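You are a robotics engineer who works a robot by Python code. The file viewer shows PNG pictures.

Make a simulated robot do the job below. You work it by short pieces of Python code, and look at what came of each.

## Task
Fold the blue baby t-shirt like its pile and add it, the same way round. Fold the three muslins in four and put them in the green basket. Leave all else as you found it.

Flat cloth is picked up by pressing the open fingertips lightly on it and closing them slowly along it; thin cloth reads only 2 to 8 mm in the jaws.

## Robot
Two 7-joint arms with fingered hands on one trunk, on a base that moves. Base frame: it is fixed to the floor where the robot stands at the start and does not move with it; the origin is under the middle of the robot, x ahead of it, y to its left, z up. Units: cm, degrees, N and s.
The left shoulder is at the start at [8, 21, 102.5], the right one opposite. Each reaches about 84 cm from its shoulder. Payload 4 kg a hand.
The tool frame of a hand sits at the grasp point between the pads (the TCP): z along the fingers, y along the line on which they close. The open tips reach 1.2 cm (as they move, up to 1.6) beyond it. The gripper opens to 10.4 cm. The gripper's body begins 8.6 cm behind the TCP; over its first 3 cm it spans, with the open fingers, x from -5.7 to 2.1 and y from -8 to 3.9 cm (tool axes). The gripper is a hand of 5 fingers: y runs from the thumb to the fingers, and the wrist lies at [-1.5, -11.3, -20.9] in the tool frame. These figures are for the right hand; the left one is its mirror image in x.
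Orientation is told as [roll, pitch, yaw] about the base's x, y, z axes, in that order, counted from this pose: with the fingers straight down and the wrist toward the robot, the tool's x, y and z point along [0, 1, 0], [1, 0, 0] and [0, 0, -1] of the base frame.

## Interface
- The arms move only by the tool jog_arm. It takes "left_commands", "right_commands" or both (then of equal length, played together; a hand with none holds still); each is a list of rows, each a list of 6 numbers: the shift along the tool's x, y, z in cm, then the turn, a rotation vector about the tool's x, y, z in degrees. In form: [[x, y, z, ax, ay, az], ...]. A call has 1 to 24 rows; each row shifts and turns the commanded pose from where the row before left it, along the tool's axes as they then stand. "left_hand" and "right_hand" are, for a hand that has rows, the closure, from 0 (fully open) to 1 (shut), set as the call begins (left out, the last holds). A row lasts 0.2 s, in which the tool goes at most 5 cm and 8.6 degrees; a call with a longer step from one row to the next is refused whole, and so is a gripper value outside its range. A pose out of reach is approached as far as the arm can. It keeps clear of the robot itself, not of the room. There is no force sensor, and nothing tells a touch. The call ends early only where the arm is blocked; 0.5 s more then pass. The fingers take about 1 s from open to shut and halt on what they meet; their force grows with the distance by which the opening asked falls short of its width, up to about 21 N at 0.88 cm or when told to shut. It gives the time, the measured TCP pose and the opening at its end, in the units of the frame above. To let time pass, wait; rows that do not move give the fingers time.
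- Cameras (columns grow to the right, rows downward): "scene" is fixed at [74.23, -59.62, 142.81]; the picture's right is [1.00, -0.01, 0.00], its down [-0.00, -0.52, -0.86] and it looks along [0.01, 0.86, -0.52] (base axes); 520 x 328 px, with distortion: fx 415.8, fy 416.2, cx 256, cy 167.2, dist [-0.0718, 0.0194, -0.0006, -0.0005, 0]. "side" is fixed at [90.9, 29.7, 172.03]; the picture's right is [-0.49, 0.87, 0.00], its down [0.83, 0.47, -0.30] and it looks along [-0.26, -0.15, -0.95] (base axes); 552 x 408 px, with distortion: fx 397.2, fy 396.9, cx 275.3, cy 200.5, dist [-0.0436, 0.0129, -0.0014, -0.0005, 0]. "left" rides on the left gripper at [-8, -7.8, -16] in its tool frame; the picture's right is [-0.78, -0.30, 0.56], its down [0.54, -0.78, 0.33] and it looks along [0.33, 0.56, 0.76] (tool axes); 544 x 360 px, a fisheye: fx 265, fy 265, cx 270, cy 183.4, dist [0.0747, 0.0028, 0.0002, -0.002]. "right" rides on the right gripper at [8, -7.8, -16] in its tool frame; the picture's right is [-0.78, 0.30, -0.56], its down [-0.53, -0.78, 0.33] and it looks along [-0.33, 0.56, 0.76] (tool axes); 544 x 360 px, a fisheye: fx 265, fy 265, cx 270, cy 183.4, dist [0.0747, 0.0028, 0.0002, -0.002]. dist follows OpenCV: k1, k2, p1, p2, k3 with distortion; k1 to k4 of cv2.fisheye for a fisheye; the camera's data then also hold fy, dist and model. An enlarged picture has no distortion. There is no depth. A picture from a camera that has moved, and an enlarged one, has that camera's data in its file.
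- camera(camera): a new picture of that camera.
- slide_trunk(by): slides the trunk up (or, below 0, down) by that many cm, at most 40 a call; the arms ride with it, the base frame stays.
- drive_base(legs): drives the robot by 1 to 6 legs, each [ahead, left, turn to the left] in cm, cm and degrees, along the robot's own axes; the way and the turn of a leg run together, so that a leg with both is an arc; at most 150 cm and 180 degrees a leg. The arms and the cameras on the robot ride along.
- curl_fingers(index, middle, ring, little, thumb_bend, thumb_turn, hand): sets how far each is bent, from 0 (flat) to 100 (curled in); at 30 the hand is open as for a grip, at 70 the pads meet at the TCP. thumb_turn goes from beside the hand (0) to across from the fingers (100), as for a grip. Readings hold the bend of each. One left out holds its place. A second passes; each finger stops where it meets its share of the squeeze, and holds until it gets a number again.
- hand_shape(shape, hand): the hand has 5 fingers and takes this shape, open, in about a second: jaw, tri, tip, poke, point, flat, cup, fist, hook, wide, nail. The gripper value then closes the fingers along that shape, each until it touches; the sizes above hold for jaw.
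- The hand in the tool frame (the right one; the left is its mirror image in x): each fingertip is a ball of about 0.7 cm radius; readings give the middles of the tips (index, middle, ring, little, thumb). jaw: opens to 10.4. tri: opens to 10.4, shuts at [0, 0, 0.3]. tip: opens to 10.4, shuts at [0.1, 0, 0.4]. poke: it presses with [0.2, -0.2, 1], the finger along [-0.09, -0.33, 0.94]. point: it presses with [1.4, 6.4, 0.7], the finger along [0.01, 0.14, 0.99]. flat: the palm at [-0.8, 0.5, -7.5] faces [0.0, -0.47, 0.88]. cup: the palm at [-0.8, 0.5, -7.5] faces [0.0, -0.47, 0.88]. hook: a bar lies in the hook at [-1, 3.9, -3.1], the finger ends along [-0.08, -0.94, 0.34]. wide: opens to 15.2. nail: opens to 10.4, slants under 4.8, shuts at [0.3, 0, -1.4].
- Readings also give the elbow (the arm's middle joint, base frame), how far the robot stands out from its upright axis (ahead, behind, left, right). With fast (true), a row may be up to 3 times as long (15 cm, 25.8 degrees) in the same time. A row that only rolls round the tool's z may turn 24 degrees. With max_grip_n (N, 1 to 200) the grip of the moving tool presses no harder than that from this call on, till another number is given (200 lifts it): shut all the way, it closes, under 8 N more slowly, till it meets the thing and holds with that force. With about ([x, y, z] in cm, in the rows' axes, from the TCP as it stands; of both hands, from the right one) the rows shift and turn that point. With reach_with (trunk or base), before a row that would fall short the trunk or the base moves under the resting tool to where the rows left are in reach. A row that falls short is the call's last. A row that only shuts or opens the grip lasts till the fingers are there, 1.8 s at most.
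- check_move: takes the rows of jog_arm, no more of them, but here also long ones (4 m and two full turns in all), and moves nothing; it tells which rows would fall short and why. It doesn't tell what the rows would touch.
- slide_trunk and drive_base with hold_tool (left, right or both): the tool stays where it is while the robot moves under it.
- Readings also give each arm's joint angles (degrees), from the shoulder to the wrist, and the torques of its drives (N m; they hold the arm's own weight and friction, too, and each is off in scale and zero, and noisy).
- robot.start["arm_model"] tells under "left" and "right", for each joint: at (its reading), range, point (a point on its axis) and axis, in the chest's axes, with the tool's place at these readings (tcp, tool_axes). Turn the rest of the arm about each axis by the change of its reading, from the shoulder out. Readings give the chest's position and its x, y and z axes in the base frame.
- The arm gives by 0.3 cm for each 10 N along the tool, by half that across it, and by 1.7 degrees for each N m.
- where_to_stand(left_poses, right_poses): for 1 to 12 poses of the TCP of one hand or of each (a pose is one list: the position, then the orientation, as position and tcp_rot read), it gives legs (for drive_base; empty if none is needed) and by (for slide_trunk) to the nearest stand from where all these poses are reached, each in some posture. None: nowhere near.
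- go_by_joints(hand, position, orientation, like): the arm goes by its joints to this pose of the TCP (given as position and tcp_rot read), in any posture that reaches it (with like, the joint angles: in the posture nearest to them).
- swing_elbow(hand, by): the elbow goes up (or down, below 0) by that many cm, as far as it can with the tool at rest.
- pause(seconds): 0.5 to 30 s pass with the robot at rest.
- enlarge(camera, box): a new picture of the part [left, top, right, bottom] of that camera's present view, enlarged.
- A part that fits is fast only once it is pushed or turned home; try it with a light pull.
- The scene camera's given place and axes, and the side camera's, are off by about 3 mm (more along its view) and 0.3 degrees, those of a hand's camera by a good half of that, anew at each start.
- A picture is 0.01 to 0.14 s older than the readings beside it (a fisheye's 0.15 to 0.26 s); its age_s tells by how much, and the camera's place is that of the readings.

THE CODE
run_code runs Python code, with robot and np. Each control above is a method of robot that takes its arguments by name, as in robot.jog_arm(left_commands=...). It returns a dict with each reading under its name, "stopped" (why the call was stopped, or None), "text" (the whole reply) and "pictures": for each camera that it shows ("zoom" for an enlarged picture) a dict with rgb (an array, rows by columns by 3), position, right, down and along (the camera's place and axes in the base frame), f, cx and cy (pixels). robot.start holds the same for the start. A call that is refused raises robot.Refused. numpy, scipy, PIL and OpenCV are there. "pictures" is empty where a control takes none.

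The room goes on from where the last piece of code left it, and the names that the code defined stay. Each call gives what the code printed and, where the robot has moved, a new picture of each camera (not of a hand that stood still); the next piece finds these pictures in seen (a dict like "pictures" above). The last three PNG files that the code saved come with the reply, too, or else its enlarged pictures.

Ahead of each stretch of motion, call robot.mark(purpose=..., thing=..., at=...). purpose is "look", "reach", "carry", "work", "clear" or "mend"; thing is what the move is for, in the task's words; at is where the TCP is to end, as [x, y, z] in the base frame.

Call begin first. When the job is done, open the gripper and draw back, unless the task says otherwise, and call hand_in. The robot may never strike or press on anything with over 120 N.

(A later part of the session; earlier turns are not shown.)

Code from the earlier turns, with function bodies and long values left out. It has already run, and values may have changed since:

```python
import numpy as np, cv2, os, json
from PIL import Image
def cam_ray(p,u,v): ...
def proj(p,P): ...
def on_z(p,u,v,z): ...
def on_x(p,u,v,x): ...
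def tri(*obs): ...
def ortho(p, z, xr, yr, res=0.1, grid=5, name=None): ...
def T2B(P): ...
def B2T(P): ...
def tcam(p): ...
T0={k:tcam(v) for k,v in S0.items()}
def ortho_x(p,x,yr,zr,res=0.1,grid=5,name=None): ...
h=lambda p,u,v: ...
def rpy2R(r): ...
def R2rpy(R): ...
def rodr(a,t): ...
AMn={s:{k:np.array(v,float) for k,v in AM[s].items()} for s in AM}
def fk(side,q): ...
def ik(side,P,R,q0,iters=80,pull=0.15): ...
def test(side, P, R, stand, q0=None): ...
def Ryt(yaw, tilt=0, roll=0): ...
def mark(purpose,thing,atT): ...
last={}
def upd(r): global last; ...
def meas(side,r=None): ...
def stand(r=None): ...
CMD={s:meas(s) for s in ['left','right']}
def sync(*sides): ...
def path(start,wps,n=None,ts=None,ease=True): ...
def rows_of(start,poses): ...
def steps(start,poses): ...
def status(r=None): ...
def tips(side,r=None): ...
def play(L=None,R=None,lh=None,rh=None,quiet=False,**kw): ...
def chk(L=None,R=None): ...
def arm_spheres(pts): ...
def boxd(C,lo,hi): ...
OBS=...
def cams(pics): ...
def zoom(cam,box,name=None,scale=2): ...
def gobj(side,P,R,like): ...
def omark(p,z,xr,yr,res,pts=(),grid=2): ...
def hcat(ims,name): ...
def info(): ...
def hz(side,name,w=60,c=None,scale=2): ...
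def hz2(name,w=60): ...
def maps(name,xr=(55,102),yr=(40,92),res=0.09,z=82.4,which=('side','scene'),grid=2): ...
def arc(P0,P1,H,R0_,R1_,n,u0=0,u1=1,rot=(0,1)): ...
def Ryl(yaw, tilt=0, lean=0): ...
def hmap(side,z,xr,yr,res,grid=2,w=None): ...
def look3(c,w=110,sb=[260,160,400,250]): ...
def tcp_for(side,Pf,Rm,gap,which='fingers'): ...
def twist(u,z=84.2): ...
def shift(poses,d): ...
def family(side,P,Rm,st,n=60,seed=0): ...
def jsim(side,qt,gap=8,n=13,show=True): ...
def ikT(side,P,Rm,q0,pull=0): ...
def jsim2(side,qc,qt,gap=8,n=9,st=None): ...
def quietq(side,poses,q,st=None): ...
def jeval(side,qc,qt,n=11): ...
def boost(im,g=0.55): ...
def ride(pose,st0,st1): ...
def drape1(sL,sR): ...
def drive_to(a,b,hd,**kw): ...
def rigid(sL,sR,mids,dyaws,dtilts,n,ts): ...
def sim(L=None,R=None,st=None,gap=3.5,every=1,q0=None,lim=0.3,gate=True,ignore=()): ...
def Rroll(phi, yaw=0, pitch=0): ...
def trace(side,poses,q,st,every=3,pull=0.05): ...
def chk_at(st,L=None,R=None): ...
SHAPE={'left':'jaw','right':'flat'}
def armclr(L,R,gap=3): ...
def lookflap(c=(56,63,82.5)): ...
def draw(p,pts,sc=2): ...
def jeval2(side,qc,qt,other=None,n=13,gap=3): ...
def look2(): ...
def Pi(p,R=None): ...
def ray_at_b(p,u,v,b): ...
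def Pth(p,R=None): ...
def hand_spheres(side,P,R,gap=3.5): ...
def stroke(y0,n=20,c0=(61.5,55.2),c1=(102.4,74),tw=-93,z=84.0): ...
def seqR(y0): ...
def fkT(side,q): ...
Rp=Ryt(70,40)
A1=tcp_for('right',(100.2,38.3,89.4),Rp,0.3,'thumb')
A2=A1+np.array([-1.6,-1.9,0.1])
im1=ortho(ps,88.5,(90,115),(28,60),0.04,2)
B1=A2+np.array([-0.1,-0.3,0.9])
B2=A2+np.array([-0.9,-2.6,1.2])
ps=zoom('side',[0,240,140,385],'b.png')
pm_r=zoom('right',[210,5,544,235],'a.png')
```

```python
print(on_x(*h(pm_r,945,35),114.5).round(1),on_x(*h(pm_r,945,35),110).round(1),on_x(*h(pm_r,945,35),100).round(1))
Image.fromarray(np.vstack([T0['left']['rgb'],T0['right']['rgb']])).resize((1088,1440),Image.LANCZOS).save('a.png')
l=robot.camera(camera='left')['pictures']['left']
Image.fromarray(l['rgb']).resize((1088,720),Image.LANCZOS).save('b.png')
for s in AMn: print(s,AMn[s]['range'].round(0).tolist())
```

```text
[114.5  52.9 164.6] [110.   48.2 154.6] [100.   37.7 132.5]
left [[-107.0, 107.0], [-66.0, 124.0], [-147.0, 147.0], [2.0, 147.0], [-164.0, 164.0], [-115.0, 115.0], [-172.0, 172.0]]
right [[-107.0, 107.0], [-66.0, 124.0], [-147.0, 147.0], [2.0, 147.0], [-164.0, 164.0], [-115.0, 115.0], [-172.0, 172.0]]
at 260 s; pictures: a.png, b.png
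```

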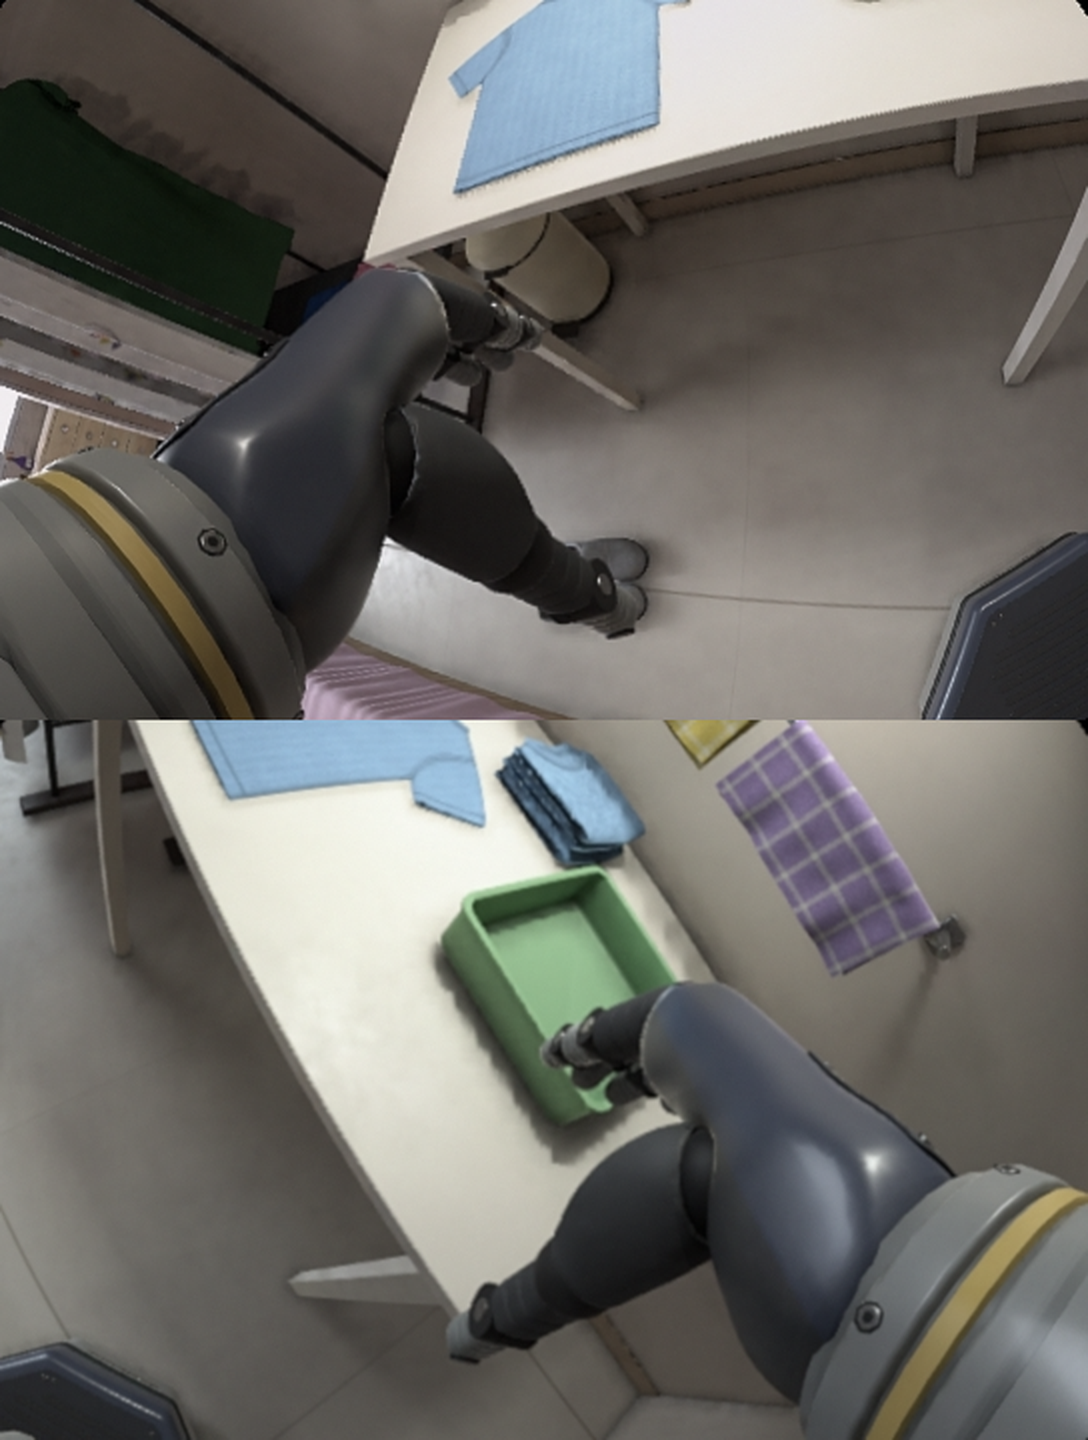

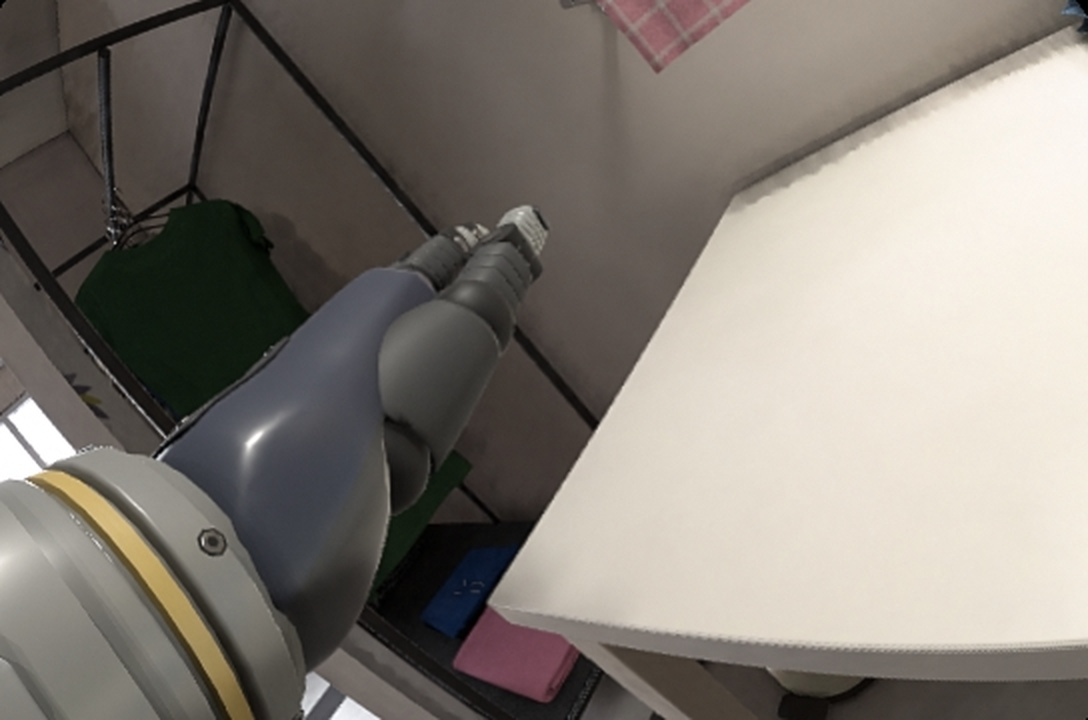

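```python
OBS['pile']=((94.8,35,82),(112,54.5,91.5))
def keyposes(bR,bL,sb=43,sa=70.5):
    K=[]
    K.append(('rail',((104.8,bL-3,112.9),Ryt(-12,20)),((104.8,bR+3,112.9),Ryt(12,20))))
    K.append(('lift',((99,bL-3,123),Ryt(-12,35)),((99,bR+3,123),Ryt(12,35))))
    K.append(('touch',((87,sb+22,94),Ryt(-12,20)),((87,sb+3,94),Ryt(12,20))))
    K.append(('lay',((sa+0.5,sb+22,84),Ryt(-12,30)),((sa+0.5,sb+3,84),Ryt(12,30))))
    K.append(('regrasp',((sa+10.8,sb+1.5,83),Ryt(-62,0)),((sa+1.5,sb+1.5,83),Ryt(62,0))))
    K.append(('hang',((sa+13,38,112),Ryt(-62,18)),((sa+3.7,38,112),Ryt(62,18))))
    K.append(('in',((87,28,107),Ryt(-62,18)),((77.7,28,107),Ryt(62,15))))
    K.append(('far',((87,17,95),Ryt(-62,15)),((77.7,17,95),Ryt(62,5))))
    K.append(('end',((87,27,85),Ryt(-62,15)),((77.7,27,85),Ryt(62,0))))
    return [(n,(np.array(l[0],float),l[1]),(np.array(r[0],float),r[1])) for n,l,r in K]
def ikS(side,pose,st,q,pull=0.1,iters=60):
    Rz=rodr([0,0,1],np.radians(st[2])); o=np.array([st[0],st[1],st[3]])
    q,ep,er,mg,pts=ik(side,Rz.T@(pose[0]-o),Rz.T@pose[1],q,iters=iters,pull=pull)
    return q,ep+er,mg,pts@Rz.T+o
def evalK(K,st,pr=True):
    q={'left':np.array([-50,30,30,80,-40,-70,20.]),'right':np.array([50,30,-30,80,40,-70,-20.])}
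    w=[99,0,99]
    for n,l,r in K:
        s=f'{n:8s}'
        for side,p in (('left',l),('right',r)):
            q[side],e,mg,pts=ikS(side,p,st,q[side]); w=[min(w[0],mg),max(w[1],e),min(w[2],q[side][3])]
            s+=f' | {side[0]} q {q[side].round(0)} e {e:.1f} elb {pts[3].round(0)}'
        if pr: print(s)
    return np.round(w,1)
K=keyposes(36.8,62)
print(evalK(K,(39,42,0,136)))
for st in [(39,42,0,130),(39,42,0,142),(39,38,0,136),(39,45,-10,136),(39,42,-10,136),(39,42,10,136),(41,42,0,136)]:
    print(st,evalK(K,st,False))
SHAPE['left']='jaw'
print(armclr([k[1] for k in K],[k[2] for k in K]))
SHAPE['left']='flat'
```

```text
rail     | l q [-22.  42.  36.  85.   2. -68. -30.] e 0.0 elb [ 64.  55. 113.] | r q [  7.  48. -42.  79.   8. -63.  28.] e 0.0 elb [ 68.  17. 115.]
lift     | l q [-26.  37.  37. 108.   9. -73. -28.] e 0.0 elb [ 61.  55. 111.] | r q [ 10.  43. -43. 103.  -2. -68.  31.] e 0.0 elb [ 66.  16. 113.]
touch    | l q [-36. -11.  45.  99.  35. -40. -34.] e 0.0 elb [ 40.  66. 107.] | r q [ 10.   9. -57.  88. -33. -49.  50.] e 0.0 elb [ 50.  19. 106.]
lay      | l q [-55. -48.  17.  87.  54.  28. -25.] e 0.0 elb [ 33.  82. 117.] | r q [  -4.  -22.  -43.   77. -104.  -37.  106.] e 0.0 elb [ 34.  19. 109.]
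regrasp  | l q [-68.  13.  67.  75.  23. -64. -69.] e 0.0 elb [ 47.  57. 107.] | r q [-66.  -7.  30.  87.  25. -49. -36.] e 0.0 elb [ 44.  16. 106.]
hang     | l q [-57.  31.  51. 108.  21. -95. -51.] e 0.0 elb [ 53.  50. 110.] | r q [-49.   7.  48. 129.  42. -99. -42.] e 0.0 elb [ 47.  24. 106.]
in       | l q [-60.  35.  45.  88.  16. -74. -48.] e 0.0 elb [ 53.  48. 111.] | r q [ -19.   10.   40.  116.   48. -108.  -61.] e 0.0 elb [ 50.  23. 106.]
far      | l q [-62.  40.  41.  54.  11. -46. -48.] e 0.0 elb [ 54.  46. 112.] | r q [   0.    9.   35.   96.   38. -105.  -87.] e 0.0 elb [ 50.  22. 106.]
end      | l q [-55.  27.  43.  52.  32. -42. -70.] e 0.0 elb [ 53.  52. 109.] | r q [-15.  -2.  24.  87.  37. -75. -77.] e 0.0 elb [ 44.  21. 106.]
[ 7.4  0.  52. ]
(39, 42, 0, 130) [ 6.2  0.  62.9]
(39, 42, 0, 142) [ 0.  92.3 60.7]
(39, 38, 0, 136) [15.8  0.  57.4]
(39, 45, -10, 136) [ 9.6  0.  58. ]
(39, 42, -10, 136) [12.2  0.  62.3]
(39, 42, 10, 136) [11.   0.  39.8]
(41, 42, 0, 136) [ 6.9  0.  56.8]
[3.0, 4.3, 2.8, 3.7, 0.8, 1.9, 1.8, 1.0, 0.5]
at 260 s; pictures: none, as the robot has not moved
```

```python
def keyposes(bR,bL,sb=43,sa=75):
    K=[]
    K.append(('rail',((104.8,bL-3,112.9),Ryt(-12,22)),((104.8,bR+3,112.9),Ryt(12,22))))
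    K.append(('lift',((99,bL-3,122),Ryt(-12,35)),((99,bR+3,122),Ryt(12,35))))
    K.append(('touch',((89,sb+22,94),Ryt(-12,15)),((89,sb+3,94),Ryt(12,15))))
    K.append(('lay',((sa+0.5,sb+22,84),Ryt(-12,20)),((sa+0.5,sb+3,84),Ryt(12,20))))
    K.append(('regrasp',((sa+10.8,sb+1.5,83),Ryt(-62,0)),((sa+1.3,sb+1.5,83),Ryt(62,0))))
    K.append(('hang',((87,38,111),Ryt(-62,20)),((77.5,38,111),Ryt(62,28))))
    K.append(('in',((87,28,107),Ryt(-62,20)),((77.5,28,107),Ryt(62,25))))
    K.append(('far',((87,17,95),Ryt(-62,18)),((77.5,17,95),Ryt(62,15))))
    K.append(('end',((87,27,85),Ryt(-62,18)),((77.5,27,85),Ryt(62,0))))
    return [(n,(np.array(l[0],float),l[1]),(np.array(r[0],float),r[1])) for n,l,r in K]
def runK(K,st,q0,pr=False,pull=0.02):
    out={}
    for side,j in (('left',1),('right',2)):
        q,e,mg,pts=ikS(side,K[0][j],st,np.array(q0[side],float),pull=0); Q=[q];E=[e];M=[mg];el=[pts[3]]
        if pr: print(side,K[0][0],q.round(0),pts[3].round(0))
        for i in range(1,len(K)):
            for p in path(K[i-1][j],[K[i][j]],8,ease=False):
                q,e,mg,pts=ikS(side,p,st,q,pull=pull,iters=16); Q.append(q);E.append(e);M.append(mg);el.append(pts[3])
            if pr: print(side,K[i][0],q.round(0),pts[3].round(0))
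        Q=np.array(Q); el=np.array(el)
        out[side]=dict(mg=round(min(M)),err=round(max(E),1),q2=round(Q[:,1].min()),q6=round(Q[:,5].max()),q4=round(Q[:,3].min()),col=round(np.linalg.norm(el[:,:2]-np.array(st[:2]),axis=1).min()))
    return out
K=keyposes(36.8,62)
q0={'left':[20,50,-20,70,30,-70,-10],'right':[-10,50,10,70,-20,-70,10]}
for st in [(34,40,0,136),(34,38,0,134),(36,38,0,136),(34,40,-10,136),(32,38,-5,132),(36,40,-10,140),(34,44,-15,136)]:
    print(st,runK(K,st,q0))
runK(K,(34,40,-5,136),q0,True)
```

```text
(34, 40, 0, 136) {'left': {'mg': 39, 'err': np.float64(0.0), 'q2': -16, 'q6': -29, 'q4': 41, 'col': 14}, 'right': {'mg': 14, 'err': np.float64(0.0), 'q2': -1, 'q6': -30, 'q4': 64, 'col': 21}}
(34, 38, 0, 134) {'left': {'mg': 39, 'err': np.float64(0.0), 'q2': -15, 'q6': -34, 'q4': 49, 'col': 14}, 'right': {'mg': 15, 'err': np.float64(0.0), 'q2': 1, 'q6': -35, 'q4': 63, 'col': 21}}
(36, 38, 0, 136) {'left': {'mg': 40, 'err': np.float64(0.0), 'q2': -17, 'q6': -31, 'q4': 50, 'col': 13}, 'right': {'mg': 16, 'err': np.float64(0.0), 'q2': -1, 'q6': -32, 'q4': 68, 'col': 21}}
(34, 40, -10, 136) {'left': {'mg': 38, 'err': np.float64(0.0), 'q2': -19, 'q6': -31, 'q4': 53, 'col': 12}, 'right': {'mg': 20, 'err': np.float64(0.0), 'q2': 6, 'q6': -29, 'q4': 50, 'col': 20}}
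(32, 38, -5, 132) {'left': {'mg': 36, 'err': np.float64(0.0), 'q2': -14, 'q6': -38, 'q4': 54, 'col': 14}, 'right': {'mg': 17, 'err': np.float64(0.0), 'q2': 7, 'q6': -37, 'q4': 50, 'col': 21}}
(36, 40, -10, 140) {'left': {'mg': 40, 'err': np.float64(0.0), 'q2': -19, 'q6': -25, 'q4': 47, 'col': 12}, 'right': {'mg': 23, 'err': np.float64(0.0), 'q2': 5, 'q6': -22, 'q4': 55, 'col': 20}}
(34, 44, -15, 136) {'left': {'mg': 38, 'err': np.float64(0.0), 'q2': -25, 'q6': -28, 'q4': 53, 'col': 10}, 'right': {'mg': 18, 'err': np.float64(0.0), 'q2': 4, 'q6': -26, 'q4': 47, 'col': 20}}
left rail [ 23.  43. -20.  77.  23. -58.  -8.] [ 61.  67. 113.]
left lift [ 27.  36. -18. 100.  24. -62.  -7.] [ 58.  67. 111.]
left touch [ 39.   7. -18.  89.  31. -51. -37.] [ 45.  62. 106.]
left lay [ 47. -18.  -5.  88.  61. -45. -86.] [ 35.  53. 108.]
left regrasp [ 18.  23. -33.  59.  44. -56. -59.] [ 53.  64. 108.]
left hang [ 17.  32. -29.  94.  51. -75. -35.] [ 57.  64. 110.]
left in [  5.  33. -33.  84.  44. -60. -28.] [ 58.  61. 110.]
left far [-14.  38. -36.  53.  43. -34. -27.] [ 60.  56. 112.]
left end [ -2.  28. -36.  47.  67. -30. -63.] [ 56.  60. 109.]
right rail [-26.  52.   3.  58.  -9. -51.   7.] [ 61.  26. 116.]
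right lift [-28.  43.   2.  84. -12. -56.   8.] [ 57.  26. 113.]
right touch [-40.  24.   1.  68. -25. -45.  32.] [ 49.  24. 108.]
right lay [-52.   3.  -4.  71. -56. -39.  73.] [ 40.  18. 106.]
right regrasp [-32.  15.   2.  66.  26. -53. -48.] [ 45.  21. 107.]
right hang [-18.  14.  12. 108.  50. -82. -49.] [ 45.  20. 106.]
right in [ -6.  14.  19. 103.  56. -94. -63.] [ 45.  19. 106.]
right far [  6.  16.  21.  82.  47. -98. -87.] [ 46.  18. 107.]
right end [-10.  11.  10.  75.  33. -73. -74.] [ 44.  19. 106.]
at 260 s; pictures: none, as the robot has not moved
```

```python
st=(34,40,-5,135)
for side,j in (('left',1),('right',2)):
    F=[f for f in family(side,*K[0][j],st,n=120) if f[0][5]<0 and f[0][1]>0]
    for q,mg,el in F[::max(1,len(F)//12)]: print(side,q.round(0),round(mg),el.round(0))
```

```text
left [-29.  82.  95.  77. -26. -58. -77.] 42 [ 67.  42. 131.]
left [-26.  63.  70.  77. -12. -64. -56.] 51 [ 65.  45. 121.]
left [-21.  55.  56.  77.  -5. -66. -47.] 49 [ 64.  48. 117.]
left [-18.  52.  48.  77.  -1. -66. -42.] 49 [ 64.  50. 115.]
left [-14.  49.  40.  77.   2. -66. -37.] 49 [ 64.  52. 114.]
left [-10.  46.  33.  77.   5. -66. -33.] 49 [ 63.  54. 113.]
left [ 16.  42. -10.  77.  20. -61. -13.] 54 [ 62.  64. 112.]
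left [ 27.  45. -27.  77.  25. -58.  -4.] 57 [ 62.  68. 113.]
left [ 36.  50. -44.  77.  31. -54.   4.] 61 [ 62.  73. 115.]
left [ 38.  51. -47.  77.  32. -54.   6.] 61 [ 62.  74. 115.]
left [ 41.  54. -53.  77.  34. -52.  10.] 63 [ 62.  75. 116.]
left [ 46.  61. -66.  77.  39. -47.  19.] 61 [ 62.  78. 120.]
left [  45.   97. -115.   77.   44.  -20.   69.] 27 [ 65.  81. 140.]
right [  5.  83. -94.  58.  37. -41.  63.] 41 [ 69.  11. 132.]
right [   1.   97. -121.   58.   49.  -31.   81.] 26 [ 69.  14. 140.]
right [ -2.  61. -49.  58.  14. -51.  34.] 56 [ 65.  15. 120.]
right [ -3.  60. -47.  58.  13. -52.  32.] 56 [ 65.  16. 119.]
right [  -8.  107. -147.   58.   56.  -21.   99.] 0 [ 68.  19. 145.]
right [-10.  56. -29.  58.   5. -53.  23.] 56 [ 64.  19. 117.]
right [-18.  53. -13.  58.  -2. -53.  14.] 56 [ 62.  23. 116.]
right [-26.  53.   3.  58.  -9. -52.   6.] 56 [ 61.  26. 115.]
right [-31.  54.  14.  58. -13. -52.   1.] 56 [ 60.  29. 116.]
right [-38.  56.  30.  58. -20. -50.  -7.] 56 [ 59.  32. 117.]
right [-45.  61.  48.  58. -28. -47. -17.] 56 [ 58.  36. 119.]
right [-51.  69.  67.  58. -36. -42. -28.] 55 [ 58.  39. 123.]
right [-51.  93. 114.  58. -55. -23. -60.] 31 [ 59.  41. 138.]
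at 260 s; pictures: none, as the robot has not moved
```

```python
for q0 in [{'left':[41,54,-53,77,34,-52,10],'right':[-2,61,-49,58,14,-51,34]},{'left':[46,61,-66,77,39,-47,19],'right':[3,70,-70,58,25,-47,47]},{'left':[-14,49,40,77,2,-66,-37],'right':[-38,56,30,58,-20,-50,-7]}]:
    print(runK(K,st,q0,True))
```

```text
left rail [ 41.  54. -53.  77.  34. -52.  10.] [ 62.  75. 116.]
left lift [ 50.  48. -51. 100.  30. -55.  13.] [ 58.  76. 114.]
left touch [ 81.  16. -71.  91.  33. -47. -22.] [ 44.  68. 106.]
left lay [ 91. -24. -30.  90.  50. -59. -95.] [ 42.  47. 108.]
left regrasp [ 36.  34. -73.  61.  61. -47. -47.] [ 56.  70. 110.]
left hang [ 38.  46. -62.  94.  65. -60. -23.] [ 60.  73. 114.]
left in [ 21.  46. -64.  85.  54. -49. -14.] [ 63.  68. 114.]
left far [ -4.  46. -63.  55.  51. -28. -12.] [ 65.  59. 114.]
left end [ 10.  36. -68.  50.  80. -22. -53.] [ 60.  64. 110.]
right rail [ -2.  61. -49.  58.  14. -51.  34.] [ 65.  16. 120.]
right lift [  4.  56. -50.  84.   2. -60.  40.] [ 63.  13. 117.]
right touch [ -5.  35. -59.  70. -11. -53.  55.] [ 56.  17. 110.]
right lay [  4.   6. -67.  73. -51. -44.  75.] [ 42.  16. 105.]
right regrasp [ 16.  32. -81.  68.  45. -40. -19.] [ 54.  11. 109.]
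right hang [ 49.  37. -76. 109.  68. -55. -29.] [ 49.   3. 111.]
right in [ 67.  35. -78. 104.  81. -64. -49.] [ 43.   1. 110.]
right far [ 74.  36. -81.  84.  84. -69. -72.] [ 41.   1. 110.]
right end [ 54.  31. -87.  77.  60. -54. -52.] [ 46.   4. 109.]
{'left': {'mg': 4, 'err': np.float64(0.0), 'q2': -24, 'q6': -22, 'q4': 50, 'col': 10}, 'right': {'mg': 33, 'err': np.float64(0.0), 'q2': 5, 'q6': -33, 'q4': 58, 'col': 25}}
left rail [ 46.  61. -66.  77.  39. -47.  19.] [ 62.  78. 120.]
left lift [ 56.  56. -64. 100.  31. -50.  24.] [ 57.  80. 118.]
left touch [ 86.  35. -94.  91.  34. -36.   1.] [ 44.  77. 111.]
left lay [ 107.   43. -144.   92.  -22.   -2.   50.] [ 38.  81. 114.]
left regrasp [  20.   74. -144.   61.   18.    9.   74.] [ 72.  69. 129.]
left hang [  35.  105. -124.   94.   23.    6.   79.] [ 68.  76. 144.]
left in [  18.   95. -123.   85.   23.   -5.   79.] [ 72.  69. 139.]
left far [  -5.   75. -121.   55.   21.   -5.   77.] [ 73.  57. 128.]
left end [  10.   56. -112.   50.    7.    5.   64.] [ 69.  64. 119.]
right rail [  4.  70. -70.  58.  24. -48.  47.] [ 67.  12. 124.]
right lift [ 12.  68. -70.  84.  10. -58.  57.] [ 66.   8. 123.]
right touch [  2.  46. -82.  70.  -2. -55.  70.] [ 61.  14. 114.]
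right lay [ 13.  23. -98.  73. -38. -56.  91.] [ 51.  13. 108.]
right regrasp [   3.   68. -132.   68.   41.  -10.   48.] [ 68.  13. 125.]
right hang [  43.   91. -116.  109.   35.   -0.   47.] [ 58.  -5. 137.]
right in [  52.   97. -129.  104.   31.   18.   48.] [ 55.  -7. 140.]
right far [  52.   89. -142.   84.   20.   30.   49.] [ 55.  -7. 136.]
right end [  27.   79. -145.   77.   20.    7.   61.] [ 65.   2. 131.]
{'left': {'mg': 0, 'err': np.float64(31.6), 'q2': 32, 'q6': 9, 'q4': 50, 'col': 37}, 'right': {'mg': 2, 'err': np.float64(0.0), 'q2': 23, 'q6': 30, 'q4': 58, 'col': 32}}
left rail [-14.  49.  40.  77.   2. -66. -37.] [ 64.  52. 114.]
left lift [-18.  44.  42. 100.  10. -72. -37.] [ 61.  51. 112.]
left touch [-22.  11.  52.  91.  26. -58. -46.] [ 47.  57. 105.]
left lay [-32. -29.  37.  90.  69. -17. -58.] [ 30.  69. 110.]
left regrasp [-33.  26.  52.  61.  16. -68. -79.] [ 52.  51. 108.]
left hang [-39.  39.  49.  94.  22. -96. -60.] [ 56.  47. 111.]
left in [-49.  38.  47.  85.  19. -77. -55.] [ 52.  45. 111.]
left far [-53.  41.  45.  55.  17. -48. -58.] [ 52.  44. 111.]
left end [-45.  30.  49.  50.  34. -47. -81.] [ 52.  48. 109.]
right rail [-38.  56.  30.  58. -20. -50.  -7.] [ 59.  32. 117.]
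right lift [-46.  48.  29.  84. -18. -54.  -7.] [ 55.  33. 114.]
right touch [-61.  28.  34.  70. -29. -43.  19.] [ 46.  29. 108.]
right lay [-83.   3.  29.  73. -55. -39.  69.] [ 39.  18. 105.]
right regrasp [-55.  17.  34.  68.  20. -58. -54.] [ 44.  25. 106.]
right hang [-43.  19.  42. 109.  44. -90. -53.] [ 46.  25. 106.]
right in [ -29.   19.   46.  104.   49. -102.  -66.] [ 47.  23. 106.]
right far [ -11.   20.   45.   84.   39. -103.  -90.] [ 48.  21. 106.]
right end [-30.  12.  35.  77.  29. -77. -77.] [ 44.  21. 105.]
{'left': {'mg': 19, 'err': np.float64(0.0), 'q2': -29, 'q6': -17, 'q4': 50, 'col': 18}, 'right': {'mg': 11, 'err': np.float64(0.0), 'q2': 2, 'q6': -31, 'q4': 58, 'col': 16}}
at 260 s; pictures: none, as the robot has not moved
```

```python
def keyposes(bR,bL,sb=42,sa=78):
    K=[]
    K.append(('rail',((104.8,bL-3,112.9),Ryt(-12,25)),((104.8,bR+3,112.9),Ryt(12,25))))
    K.append(('lift',((99,bL-3,121),Ryt(-12,35)),((99,bR+3,121),Ryt(12,35))))
    K.append(('touch',((90.5,sb+22,94),Ryt(-14,12)),((90.5,sb+3,94),Ryt(14,12))))
    K.append(('lay',((sa+0.5,sb+22,83.5),Ryt(-16,8)),((sa+0.5,sb+3,83.5),Ryt(16,8))))
    K.append(('regrasp',((sa+10.8,sb+1.5,83),Ryt(-62,0)),((sa+1.3,sb+1.5,83),Ryt(62,0))))
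    K.append(('hang',((87,38,111),Ryt(-62,20)),((77.5,38,111),Ryt(62,28))))
    K.append(('in',((87,28,107),Ryt(-62,20)),((77.5,28,107),Ryt(62,25))))
    K.append(('far',((87,17,95),Ryt(-62,18)),((77.5,17,95),Ryt(62,15))))
    K.append(('end',((87,27,85),Ryt(-62,18)),((77.5,27,85),Ryt(62,0))))
    return [(n,(np.array(l[0],float),l[1]),(np.array(r[0],float),r[1])) for n,l,r in K]
K=keyposes(36.8,62)
q0={'left':[30,48,-35,70,28,-56,0],'right':[-5,58,-40,58,10,-51,28]}
for st in [(30,38,0,132),(30,38,0,128),(31,36,5,130),(30,40,-5,130),(32,40,0,132),(29,38,0,126),(33,38,5,130)]:
    print(st,{k:[float(x) for x in v.values()] for k,v in runK(K,st,q0).items()})
runK(K,(31,38,0,130),q0,True)
```

```text
(30, 38, 0, 132) {'left': [38.0, 0.0, 3.0, -32.0, 40.0, 23.0], 'right': [34.0, 0.0, 20.0, -44.0, 53.0, 28.0]}
(30, 38, 0, 128) {'left': [44.0, 0.0, 4.0, -36.0, 48.0, 23.0], 'right': [29.0, 0.0, 21.0, -51.0, 54.0, 28.0]}
(31, 36, 5, 130) {'left': [40.0, 0.0, 7.0, -35.0, 42.0, 25.0], 'right': [27.0, 0.0, 16.0, -49.0, 61.0, 28.0]}
(30, 40, -5, 130) {'left': [45.0, 0.0, -2.0, -33.0, 50.0, 20.0], 'right': [34.0, 0.0, 22.0, -47.0, 48.0, 28.0]}
(32, 40, 0, 132) {'left': [43.0, 0.0, -3.0, -30.0, 45.0, 20.0], 'right': [28.0, 0.0, 13.0, -46.0, 62.0, 27.0]}
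(29, 38, 0, 126) {'left': [43.0, 0.0, 7.0, -38.0, 48.0, 25.0], 'right': [29.0, 0.0, 24.0, -54.0, 50.0, 29.0]}
(33, 38, 5, 130) {'left': [46.0, 0.0, 0.0, -33.0, 48.0, 21.0], 'right': [20.0, 0.0, 10.0, -51.0, 69.0, 26.0]}
left rail [ 24.  58. -34.  66.  34. -53.  -2.] [ 61.  70. 113.]
left lift [ 30.  53. -32.  88.  31. -59.   2.] [ 58.  71. 111.]
left touch [ 44.  28. -40.  82.  33. -57. -19.] [ 47.  69. 103.]
left lay [ 60.   1. -39.  90.  31. -56. -46.] [ 37.  59. 100.]
left regrasp [ 15.  43. -51.  48.  62. -55. -53.] [ 57.  66. 107.]
left hang [ 22.  51. -43.  85.  66. -70. -28.] [ 59.  68. 110.]
left in [  8.  51. -47.  77.  57. -58. -22.] [ 61.  64. 110.]
left far [-12.  50. -49.  51.  55. -37. -24.] [ 61.  56. 110.]
left end [  1.  38. -49.  49.  71. -34. -53.] [ 56.  61. 106.]
right rail [ -3.  63. -38.  57.   9. -54.  29.] [ 65.  17. 115.]
right lift [  1.  59. -39.  80.   2. -63.  33.] [ 64.  15. 113.]
right touch [ -6.  40. -46.  69.  -2. -58.  41.] [ 57.  17. 106.]
right lay [ -2.  19. -52.  77. -16. -54.  47.] [ 47.  16. 101.]
right regrasp [ 12.  33. -61.  68.  44. -51. -26.] [ 54.  12. 104.]
right hang [ 34.  34. -50. 109.  62. -69. -25.] [ 51.   7. 104.]
right in [ 50.  29. -49. 106.  71. -79. -42.] [ 46.   6. 103.]
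right far [ 62.  26. -51.  89.  69. -85. -66.] [ 43.   6. 102.]
right end [ 46.  22. -61.  83.  48. -70. -52.] [ 45.   8. 102.]
at 260 s; pictures: none, as the robot has not moved
```

```python
S1=(29,38,0,126.); S2=(36.5,55,5,126.)
SHAPE['left']='jaw'
Rz_=rodr([0,0,1],np.radians(S2[2])); o_=np.array([S2[0],S2[1],S2[3]])
qc=np.array(last['left_joint angles'])
print('left after drive',ride(CMD['left'],stand(),S2)[0].round(1))
oth=(np.array([88,45,118.]),Ryt(20,30))
res=[]
for P in [(90,88,118),(92,88,117),(88,90,112),(85,88,108),(94,88,119),(80,85,105)]:
  for yaw,tilt in [(-12,25),(-12,35),(0,30),(-25,30)]:
    for q0_ in ([10,42,0,80,18,-62,-15],[28,46,-30,80,26,-58,-3],[40,54,-52,80,33,-52,10]):
        q,e,mg,pts=ikS('left',(np.array(P,float),Ryt(yaw,tilt)),S2,np.array(q0_,float),pull=0)
        if e<0.1: res.append((jeval2('left',qc,q,oth).tolist(),P,yaw,tilt,q.round(0),pts[3].round(0)))
res.sort(key=lambda t:t[0][0])
for r_ in res[:25]: print(r_)
SHAPE['left']='flat'
```

```text
left after drive [71.9 76.6 96. ]
([14.8, 11.4, 13.4, 22.2, 0.0], (80, 85, 105), -12, 35, array([ 26.,   3.,   9., 124.,  51., -74., -41.]), array([42., 76., 96.]))
([16.3, 11.4, 13.4, 20.8, 0.0], (80, 85, 105), -12, 35, array([ 61.,   3., -26., 124.,  52., -73., -40.]), array([42., 77., 96.]))
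([16.5, 11.4, 13.4, 21.0, 0.0], (85, 88, 108), -12, 35, array([ 26.,  18.,   8., 114.,  48., -78., -37.]), array([49., 80., 97.]))
([16.8, 11.4, 13.4, 21.6, 0.0], (80, 85, 105), -25, 30, array([ 30.,  14.,   8., 116.,  57., -91., -46.]), array([47., 80., 97.]))
([17.5, 11.4, 13.4, 20.7, 0.0], (80, 85, 105), 0, 30, array([ 19.,   2.,   6., 130.,  29., -70., -24.]), array([42., 76., 96.]))
([18.0, 11.4, 13.4, 19.9, 0.0], (88, 90, 112), -12, 35, array([ 27.,  30.,   7., 108.,  46., -82., -33.]), array([54., 83., 99.]))
([18.0, 11.4, 13.4, 20.2, 0.0], (85, 88, 108), -25, 30, array([ 30.,  28.,   7., 105.,  55., -92., -43.]), array([53., 83., 99.]))
([18.6, 11.4, 13.4, 20.2, 0.0], (80, 85, 105), -12, 25, array([ 25.,  12.,   7., 124.,  41., -86., -32.]), array([46., 78., 96.]))
([18.8, 11.4, 13.4, 19.6, 0.0], (80, 85, 105), 0, 30, array([ 53.,   2., -29., 130.,  29., -70., -23.]), array([41., 76., 96.]))
([18.9, 11.4, 13.2, 19.1, 0.0], (85, 88, 108), -12, 35, array([ 56.,  20., -27., 114.,  52., -70., -31.]), array([46., 84., 97.]))
([19.1, 11.4, 13.4, 17.0, 0.0], (92, 88, 117), -12, 35, array([ 22.,  41.,   5., 104.,  39., -83., -26.]), array([ 59.,  84., 102.]))
([19.1, 11.4, 13.4, 19.6, 0.0], (85, 88, 108), 0, 30, array([ 20.,  18.,   5., 120.,  28., -77., -22.]), array([49., 79., 97.]))
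([19.2, 11.4, 13.3, 19.1, 0.0], (88, 90, 112), -25, 30, array([ 30.,  39.,   7.,  98.,  54., -93., -41.]), array([ 57.,  86., 101.]))
([19.2, 11.4, 12.9, 20.0, 0.0], (80, 85, 105), -25, 30, array([ 62.,  16., -27., 116.,  62., -84., -42.]), array([44., 83., 97.]))
([19.5, 11.4, 13.4, 16.9, 0.0], (90, 88, 118), -12, 35, array([ 23.,  41.,   6., 107.,  40., -87., -24.]), array([ 59.,  85., 102.]))
([19.5, 11.4, 13.4, 16.1, 0.0], (94, 88, 119), -12, 35, array([ 20.,  46.,   5.,  99.,  37., -83., -24.]), array([ 61.,  85., 104.]))
([19.8, 11.4, 13.4, 18.5, 0.0], (85, 88, 108), -12, 25, array([ 25.,  26.,   6., 113.,  39., -89., -30.]), array([52., 82., 98.]))
([19.9, 11.4, 13.2, 16.2, 0.0], (92, 88, 117), -25, 30, array([ 25.,  49.,   5.,  93.,  49., -93., -34.]), array([ 61.,  87., 105.]))
([20.0, 11.4, 12.5, 17.8, 0.0], (80, 85, 105), -12, 35, array([101.,   8., -70., 124.,  54., -68., -37.]), array([40., 79., 96.]))
([20.2, 11.4, 13.4, 16.0, 0.0], (90, 88, 118), -25, 30, array([ 26.,  49.,   6.,  96.,  50., -96., -32.]), array([ 61.,  87., 105.]))
([20.2, 11.4, 13.1, 15.6, 0.0], (94, 88, 119), -25, 30, array([ 24.,  54.,   5.,  88.,  48., -92., -33.]), array([ 63.,  88., 107.]))
([20.5, 11.4, 13.0, 17.9, 0.0], (88, 90, 112), -12, 35, array([ 53.,  32., -25., 108.,  53., -72., -25.]), array([ 49.,  89., 100.]))
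([20.5, 11.4, 13.4, 17.9, 0.0], (88, 90, 112), 0, 30, array([ 21.,  30.,   5., 114.,  27., -82., -20.]), array([54., 82., 99.]))
([20.8, 11.4, 12.5, 18.7, 0.0], (85, 88, 108), -25, 30, array([ 57.,  30., -26., 105.,  65., -80., -37.]), array([48., 89., 99.]))
([20.8, 11.4, 13.4, 18.9, 0.0], (80, 85, 105), -12, 25, array([ 57.,  13., -28., 124.,  44., -82., -27.]), array([44., 81., 96.]))
at 260 s; pictures: none, as the robot has not moved
```

```python
SHAPE['left']='jaw'
def jpath(side,qc,qt,st,n=13):
    Rz=rodr([0,0,1],np.radians(st[2])); o=np.array([st[0],st[1],st[3]])
    for u in np.linspace(0,1,n):
        p,r,pts,_=fk(side,qc+(qt-qc)*u); pts=pts@Rz.T+o
        C,rr=hand_spheres(side,Rz@p+o,Rz@r,3)
        print('  ',(Rz@p+o).round(0),'elb',pts[3].round(0),'wr',pts[5].round(0),{k:round(float((boxd(C,*OBS[k])-rr).min())) for k in ('table','muslins','wall')})
Kp=keyposes(65.3,90.3)
for P,q0_ in [((92,88,117),[22,41,5,104,39,-83,-26]),((85,88,108),[56,20,-27,114,52,-70,-31]),((88,90,112),[53,32,-25,108,53,-72,-25])]:
    pose=(np.array(P,float),Ryt(-12,35))
    q,e,mg,pts=ikS('left',pose,S2,np.array(q0_,float),pull=0); jpath('left',qc,q,S2,9)
    for p in path(pose,[Kp[0][1],Kp[1][1]],16): q,e,mg,pts=ikS('left',p,S2,q,pull=0.02,iters=16)
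    prev=ride(Kp[1][1],S2,S1); print('lift',q.round(0),prev[0].round(0))
    for k in Kp[2:]:
        for p in path(prev,[k[1]],8): q,e,mg,pts=ikS('left',p,S1,q,pull=0.02,iters=16)
        prev=k[1]; print(k[0],q.round(0),pts[3].round(0),round(e,1))
SHAPE['left']='flat'
```

```text
[72. 76. 96.] elb [ 27.  94. 107.] wr [ 50.  74. 105.] {'table': 11, 'muslins': 29, 'wall': 40}
   [ 77.  71. 101.] elb [ 28.  89. 103.] wr [ 53.  73. 105.] {'table': 16, 'muslins': 24, 'wall': 35}
   [ 81.  68. 107.] elb [ 30.  84. 100.] wr [ 57.  72. 106.] {'table': 19, 'muslins': 20, 'wall': 31}
   [ 84.  66. 111.] elb [34. 79. 97.] wr [ 61.  73. 108.] {'table': 21, 'muslins': 17, 'wall': 28}
   [ 87.  65. 115.] elb [39. 77. 96.] wr [ 66.  75. 110.] {'table': 23, 'muslins': 14, 'wall': 25}
   [ 90.  67. 116.] elb [45. 76. 96.] wr [ 69.  79. 113.] {'table': 27, 'muslins': 11, 'wall': 21}
   [ 92.  72. 117.] elb [50. 77. 97.] wr [ 71.  83. 118.] {'table': 31, 'muslins': 9, 'wall': 19}
   [ 93.  79. 117.] elb [55. 80. 99.] wr [ 72.  89. 122.] {'table': 32, 'muslins': 8, 'wall': 18}
   [ 92.  88. 117.] elb [ 59.  85. 102.] wr [ 71.  94. 128.] {'table': 32, 'muslins': 9, 'wall': 19}
lift [ 18.  54.   2.  89.  35. -78. -23.] [ 94.  65. 121.]
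touch [ 17.  30.  -3.  82.  24. -68. -28.] [50. 63. 99.] 0.0
lay [ 21.   6.  -1.  93.  28. -63. -41.] [38. 59. 96.] 0.0
regrasp [  1.  42. -15.  48.  41. -68. -59.] [ 55.  60. 102.] 0.0
hang [  0.  51.  -9.  80.  50. -87. -36.] [ 59.  59. 106.] 0.0
in [-10.  50. -14.  73.  44. -73. -31.] [ 58.  56. 105.] 0.0
far [-23.  50. -17.  50.  41. -49. -34.] [ 57.  51. 105.] 0.0
end [-13.  37. -15.  51.  52. -47. -56.] [ 53.  56. 101.] 0.0
   [72. 76. 96.] elb [ 27.  94. 107.] wr [ 50.  74. 105.] {'table': 11, 'muslins': 29, 'wall': 40}
   [ 75.  72. 100.] elb [ 26.  88. 104.] wr [ 52.  73. 105.] {'table': 15, 'muslins': 26, 'wall': 37}
   [ 78.  70. 105.] elb [ 27.  83. 101.] wr [ 55.  72. 106.] {'table': 19, 'muslins': 22, 'wall': 33}
   [ 81.  68. 110.] elb [30. 78. 99.] wr [ 58.  73. 107.] {'table': 20, 'muslins': 19, 'wall': 30}
   [ 84.  68. 113.] elb [34. 76. 97.] wr [ 61.  75. 109.] {'table': 22, 'muslins': 17, 'wall': 28}
   [ 86.  70. 115.] elb [38. 75. 96.] wr [ 64.  79. 111.] {'table': 24, 'muslins': 15, 'wall': 26}
   [ 87.  73. 114.] elb [42. 77. 96.] wr [ 66.  83. 113.] {'table': 27, 'muslins': 13, 'wall': 24}
   [ 87.  79. 112.] elb [45. 80. 96.] wr [ 66.  89. 116.] {'table': 27, 'muslins': 13, 'wall': 24}
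   [ 85.  88. 108.] elb [46. 84. 97.] wr [ 64.  94. 119.] {'table': 23, 'muslins': 15, 'wall': 26}
lift [ 38.  57. -26.  89.  48. -67. -10.] [ 94.  65. 121.]
touch [ 39.  35. -37.  82.  33. -62. -15.] [ 48.  70. 100.] 0.0
lay [ 55.   7. -39.  93.  30. -61. -37.] [37. 61. 96.] 0.0
regrasp [ 14.  47. -47.  48.  61. -59. -51.] [ 57.  65. 105.] 0.0
hang [ 18.  58. -39.  80.  67. -73. -27.] [ 60.  68. 109.] 0.0
in [  6.  57. -43.  73.  59. -62. -22.] [ 61.  63. 108.] 0.0
far [-12.  55. -46.  50.  56. -42. -25.] [ 60.  55. 108.] 0.0
end [  0.  42. -45.  51.  67. -39. -49.] [ 56.  60. 103.] 0.0
   [72. 76. 96.] elb [ 27.  94. 107.] wr [ 50.  74. 105.] {'table': 11, 'muslins': 29, 'wall': 40}
   [ 76.  72. 100.] elb [ 27.  88. 103.] wr [ 52.  72. 105.] {'table': 15, 'muslins': 25, 'wall': 36}
   [ 80.  69. 105.] elb [ 28.  82. 100.] wr [ 56.  72. 106.] {'table': 19, 'muslins': 21, 'wall': 32}
   [ 83.  67. 111.] elb [32. 78. 98.] wr [ 60.  73. 107.] {'table': 21, 'muslins': 18, 'wall': 29}
   [ 86.  67. 115.] elb [37. 76. 97.] wr [ 64.  75. 110.] {'table': 23, 'muslins': 15, 'wall': 26}
   [ 88.  69. 117.] elb [42. 77. 96.] wr [ 67.  79. 112.] {'table': 25, 'muslins': 13, 'wall': 23}
   [ 90.  73. 117.] elb [46. 79. 96.] wr [ 69.  84. 115.] {'table': 29, 'muslins': 12, 'wall': 21}
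   [ 90.  80. 115.] elb [49. 84. 98.] wr [ 69.  90. 119.] {'table': 30, 'muslins': 10, 'wall': 21}
   [ 88.  90. 112.] elb [ 49.  89. 100.] wr [ 67.  96. 123.] {'table': 27, 'muslins': 12, 'wall': 23}
lift [ 37.  57. -25.  89.  47. -67. -11.] [ 94.  65. 121.]
touch [ 39.  34. -36.  82.  33. -62. -16.] [ 48.  70. 100.] 0.0
lay [ 54.   7. -38.  93.  30. -61. -37.] [37. 61. 96.] 0.0
regrasp [ 14.  47. -47.  48.  60. -60. -51.] [ 57.  65. 105.] 0.0
hang [ 17.  58. -38.  80.  67. -74. -28.] [ 60.  67. 109.] 0.0
in [  5.  57. -42.  73.  59. -62. -22.] [ 61.  63. 108.] 0.0
far [-13.  55. -45.  50.  56. -42. -25.] [ 60.  55. 108.] 0.0
end [ -0.  42. -45.  51.  67. -39. -49.] [ 56.  60. 103.] 0.0
at 260 s; pictures: none, as the robot has not moved
```

```python
rdyR=(np.array([88,47,112.]),Ryt(15,30))
e_=ride(rdyR,S2,stand()); print(e_[0].round(1),R2rpy(e_[1]))
Rw=path(CMD['right'],[((92.5,34.5,95),Ryt(66,38)),((87,45,102),Ryt(52,34)),e_],14)
print(steps(CMD['right'],Rw))
sim(R=Rw,gap=3,gate=False); chk(R=Rw)
trace('right',Rw,np.array(last['right_joint angles']),stand(),3)
```

```text
[ 84.4  60.8 106.1] [  0.  -30.   35.9]
(np.float64(3.81), np.float64(3.54))
{'left margin': (17.9, 13), 'right margin': (17.4, 10), 'right table': (3.7, 8), 'right pile': (4.2, 0), 'right basket': (1.8, 0), 'right muslins': (2.6, 0)} {'left': array([ -41.,  -44.,    8.,  129.,  113.,   41., -100.]), 'right': array([ 35.,  33., -51., 126.,   9., -80.,  22.])}
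every row is in reach
right fingertips at the last pose, as now bent (base frame): [[105.2, 12.6, 106.7], [105.4, 11.0, 106.7], [105.4, 9.2, 107.1], [105.0, 7.8, 108.2], [101.7, 11.6, 104.8]]
   r 0 [96.4 34.3 92.3] q [ 81.  45. -54.  63. 111. -79. -84.] mg 26 err 0.0 elb [60. 17. 98.] wr [ 90.  13. 101.]
   r 3 [91.3 35.1 96.2] q [ 92.  37. -54.  86. 100. -78. -68.] mg 15 err 0.0 elb [55. 18. 95.] wr [ 83.  15. 106.]
   r 6 [ 87.5  43.3 101.3] q [ 90.  26. -54. 114.  76. -73. -39.] mg 17 err 0.0 elb [53. 23. 93.] wr [ 76.  25. 112.]
   r 9 [ 85.4  52.  104.4] q [ 71.  26. -58. 128.  42. -69.  -6.] mg 19 err 0.0 elb [57. 24. 93.] wr [ 72.  36. 116.]
   r 12 [ 84.5  59.1 105.9] q [ 47.  36. -59. 128.  15. -77.  23.] mg 19 err 0.0 elb [65. 27. 95.] wr [ 69.  46. 118.]
   r 13 [ 84.4  60.8 106.1] q [ 41.  38. -59. 126.  11. -79.  28.] mg 21 err 0.0 elb [66. 28. 96.] wr [ 69.  48. 119.]
at 260 s; pictures: scene, side
```

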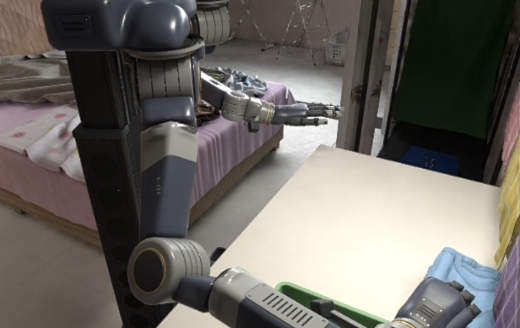

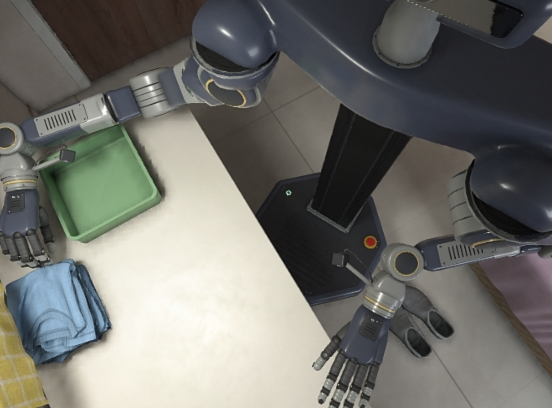

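```python
mark('clear','blue t-shirt',e_[0])
play(R=Rw,rh=0.62,quiet=True)
mark('reach','pink muslin',rdyR[0])
upd(robot.slide_trunk(by=S2[3]-stand()[3]))
drive_to(*S2[:3])
sync(); status()
ps=zoom('side',[0,240,140,385],'a.png'); pc=zoom('scene',[400,240,520,328],'b.png')
```

```text
t 267.2 stopped None stand [ 36.6  55.    5.  126.2]
 left: P [71.84 76.53 95.72] rpy [  0.3 -38.1   9.9] err [0. 0. 0.] 0.0 gap 0.0 q [-55. -46.  12. 129. 112.  51. -94.] elb [ 27.6  94.2 106.9]
 right: P [ 88.15  46.88 111.95] rpy [  0.2 -30.   14.7] err [0. 0. 0.] 0.0 gap 3.82 q [ 42.  38. -60. 127.  11. -79.  28.] elb [ 59.3  22.7 101.7]
at 267 s; pictures: scene, right, left, side, a.png, b.png
```

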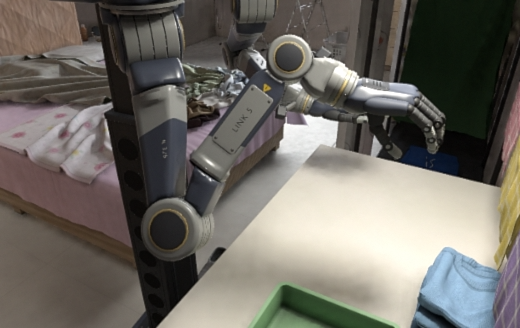

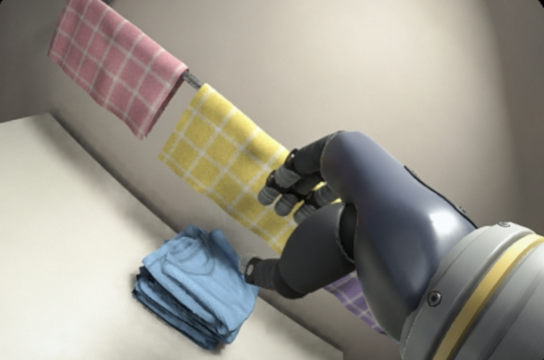

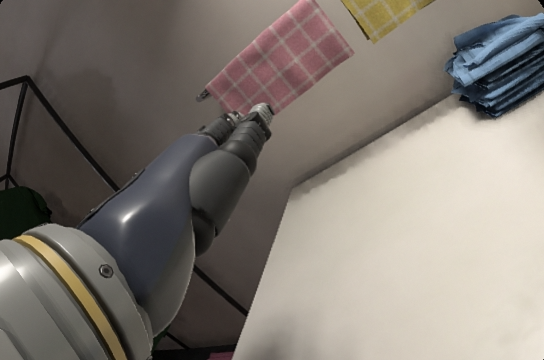

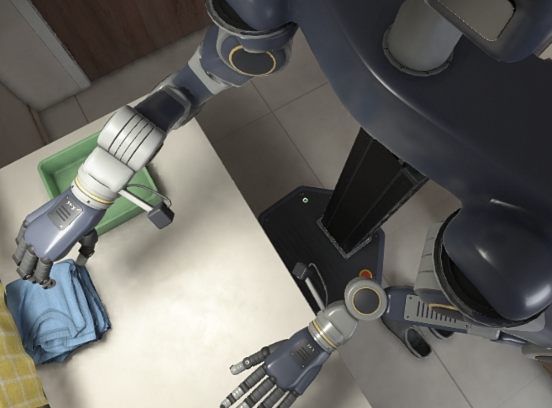

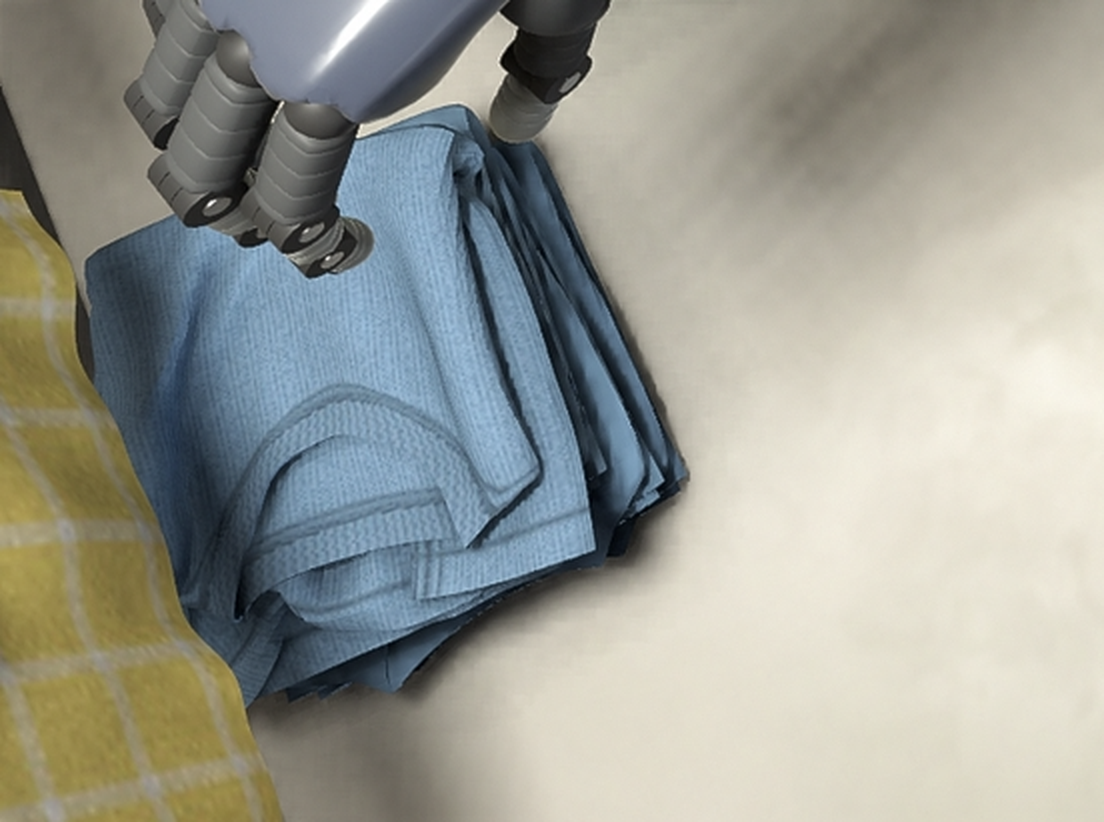

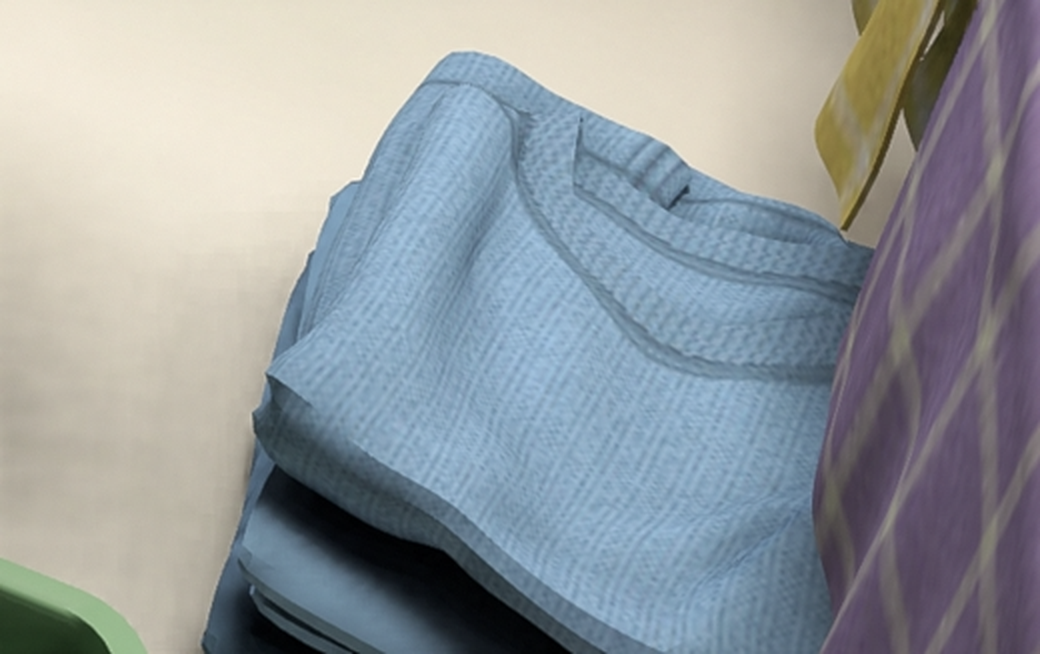

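```python
pr=zoom('right',[125,215,270,360],'a.png'); pl=zoom('left',[430,5,544,125],'b.png')
Image.fromarray(ortho(pr,90,(90,116),(30,60),0.04,2)).save('c.png')
```

```text
at 267 s; pictures: a.png, b.png, c.png
```

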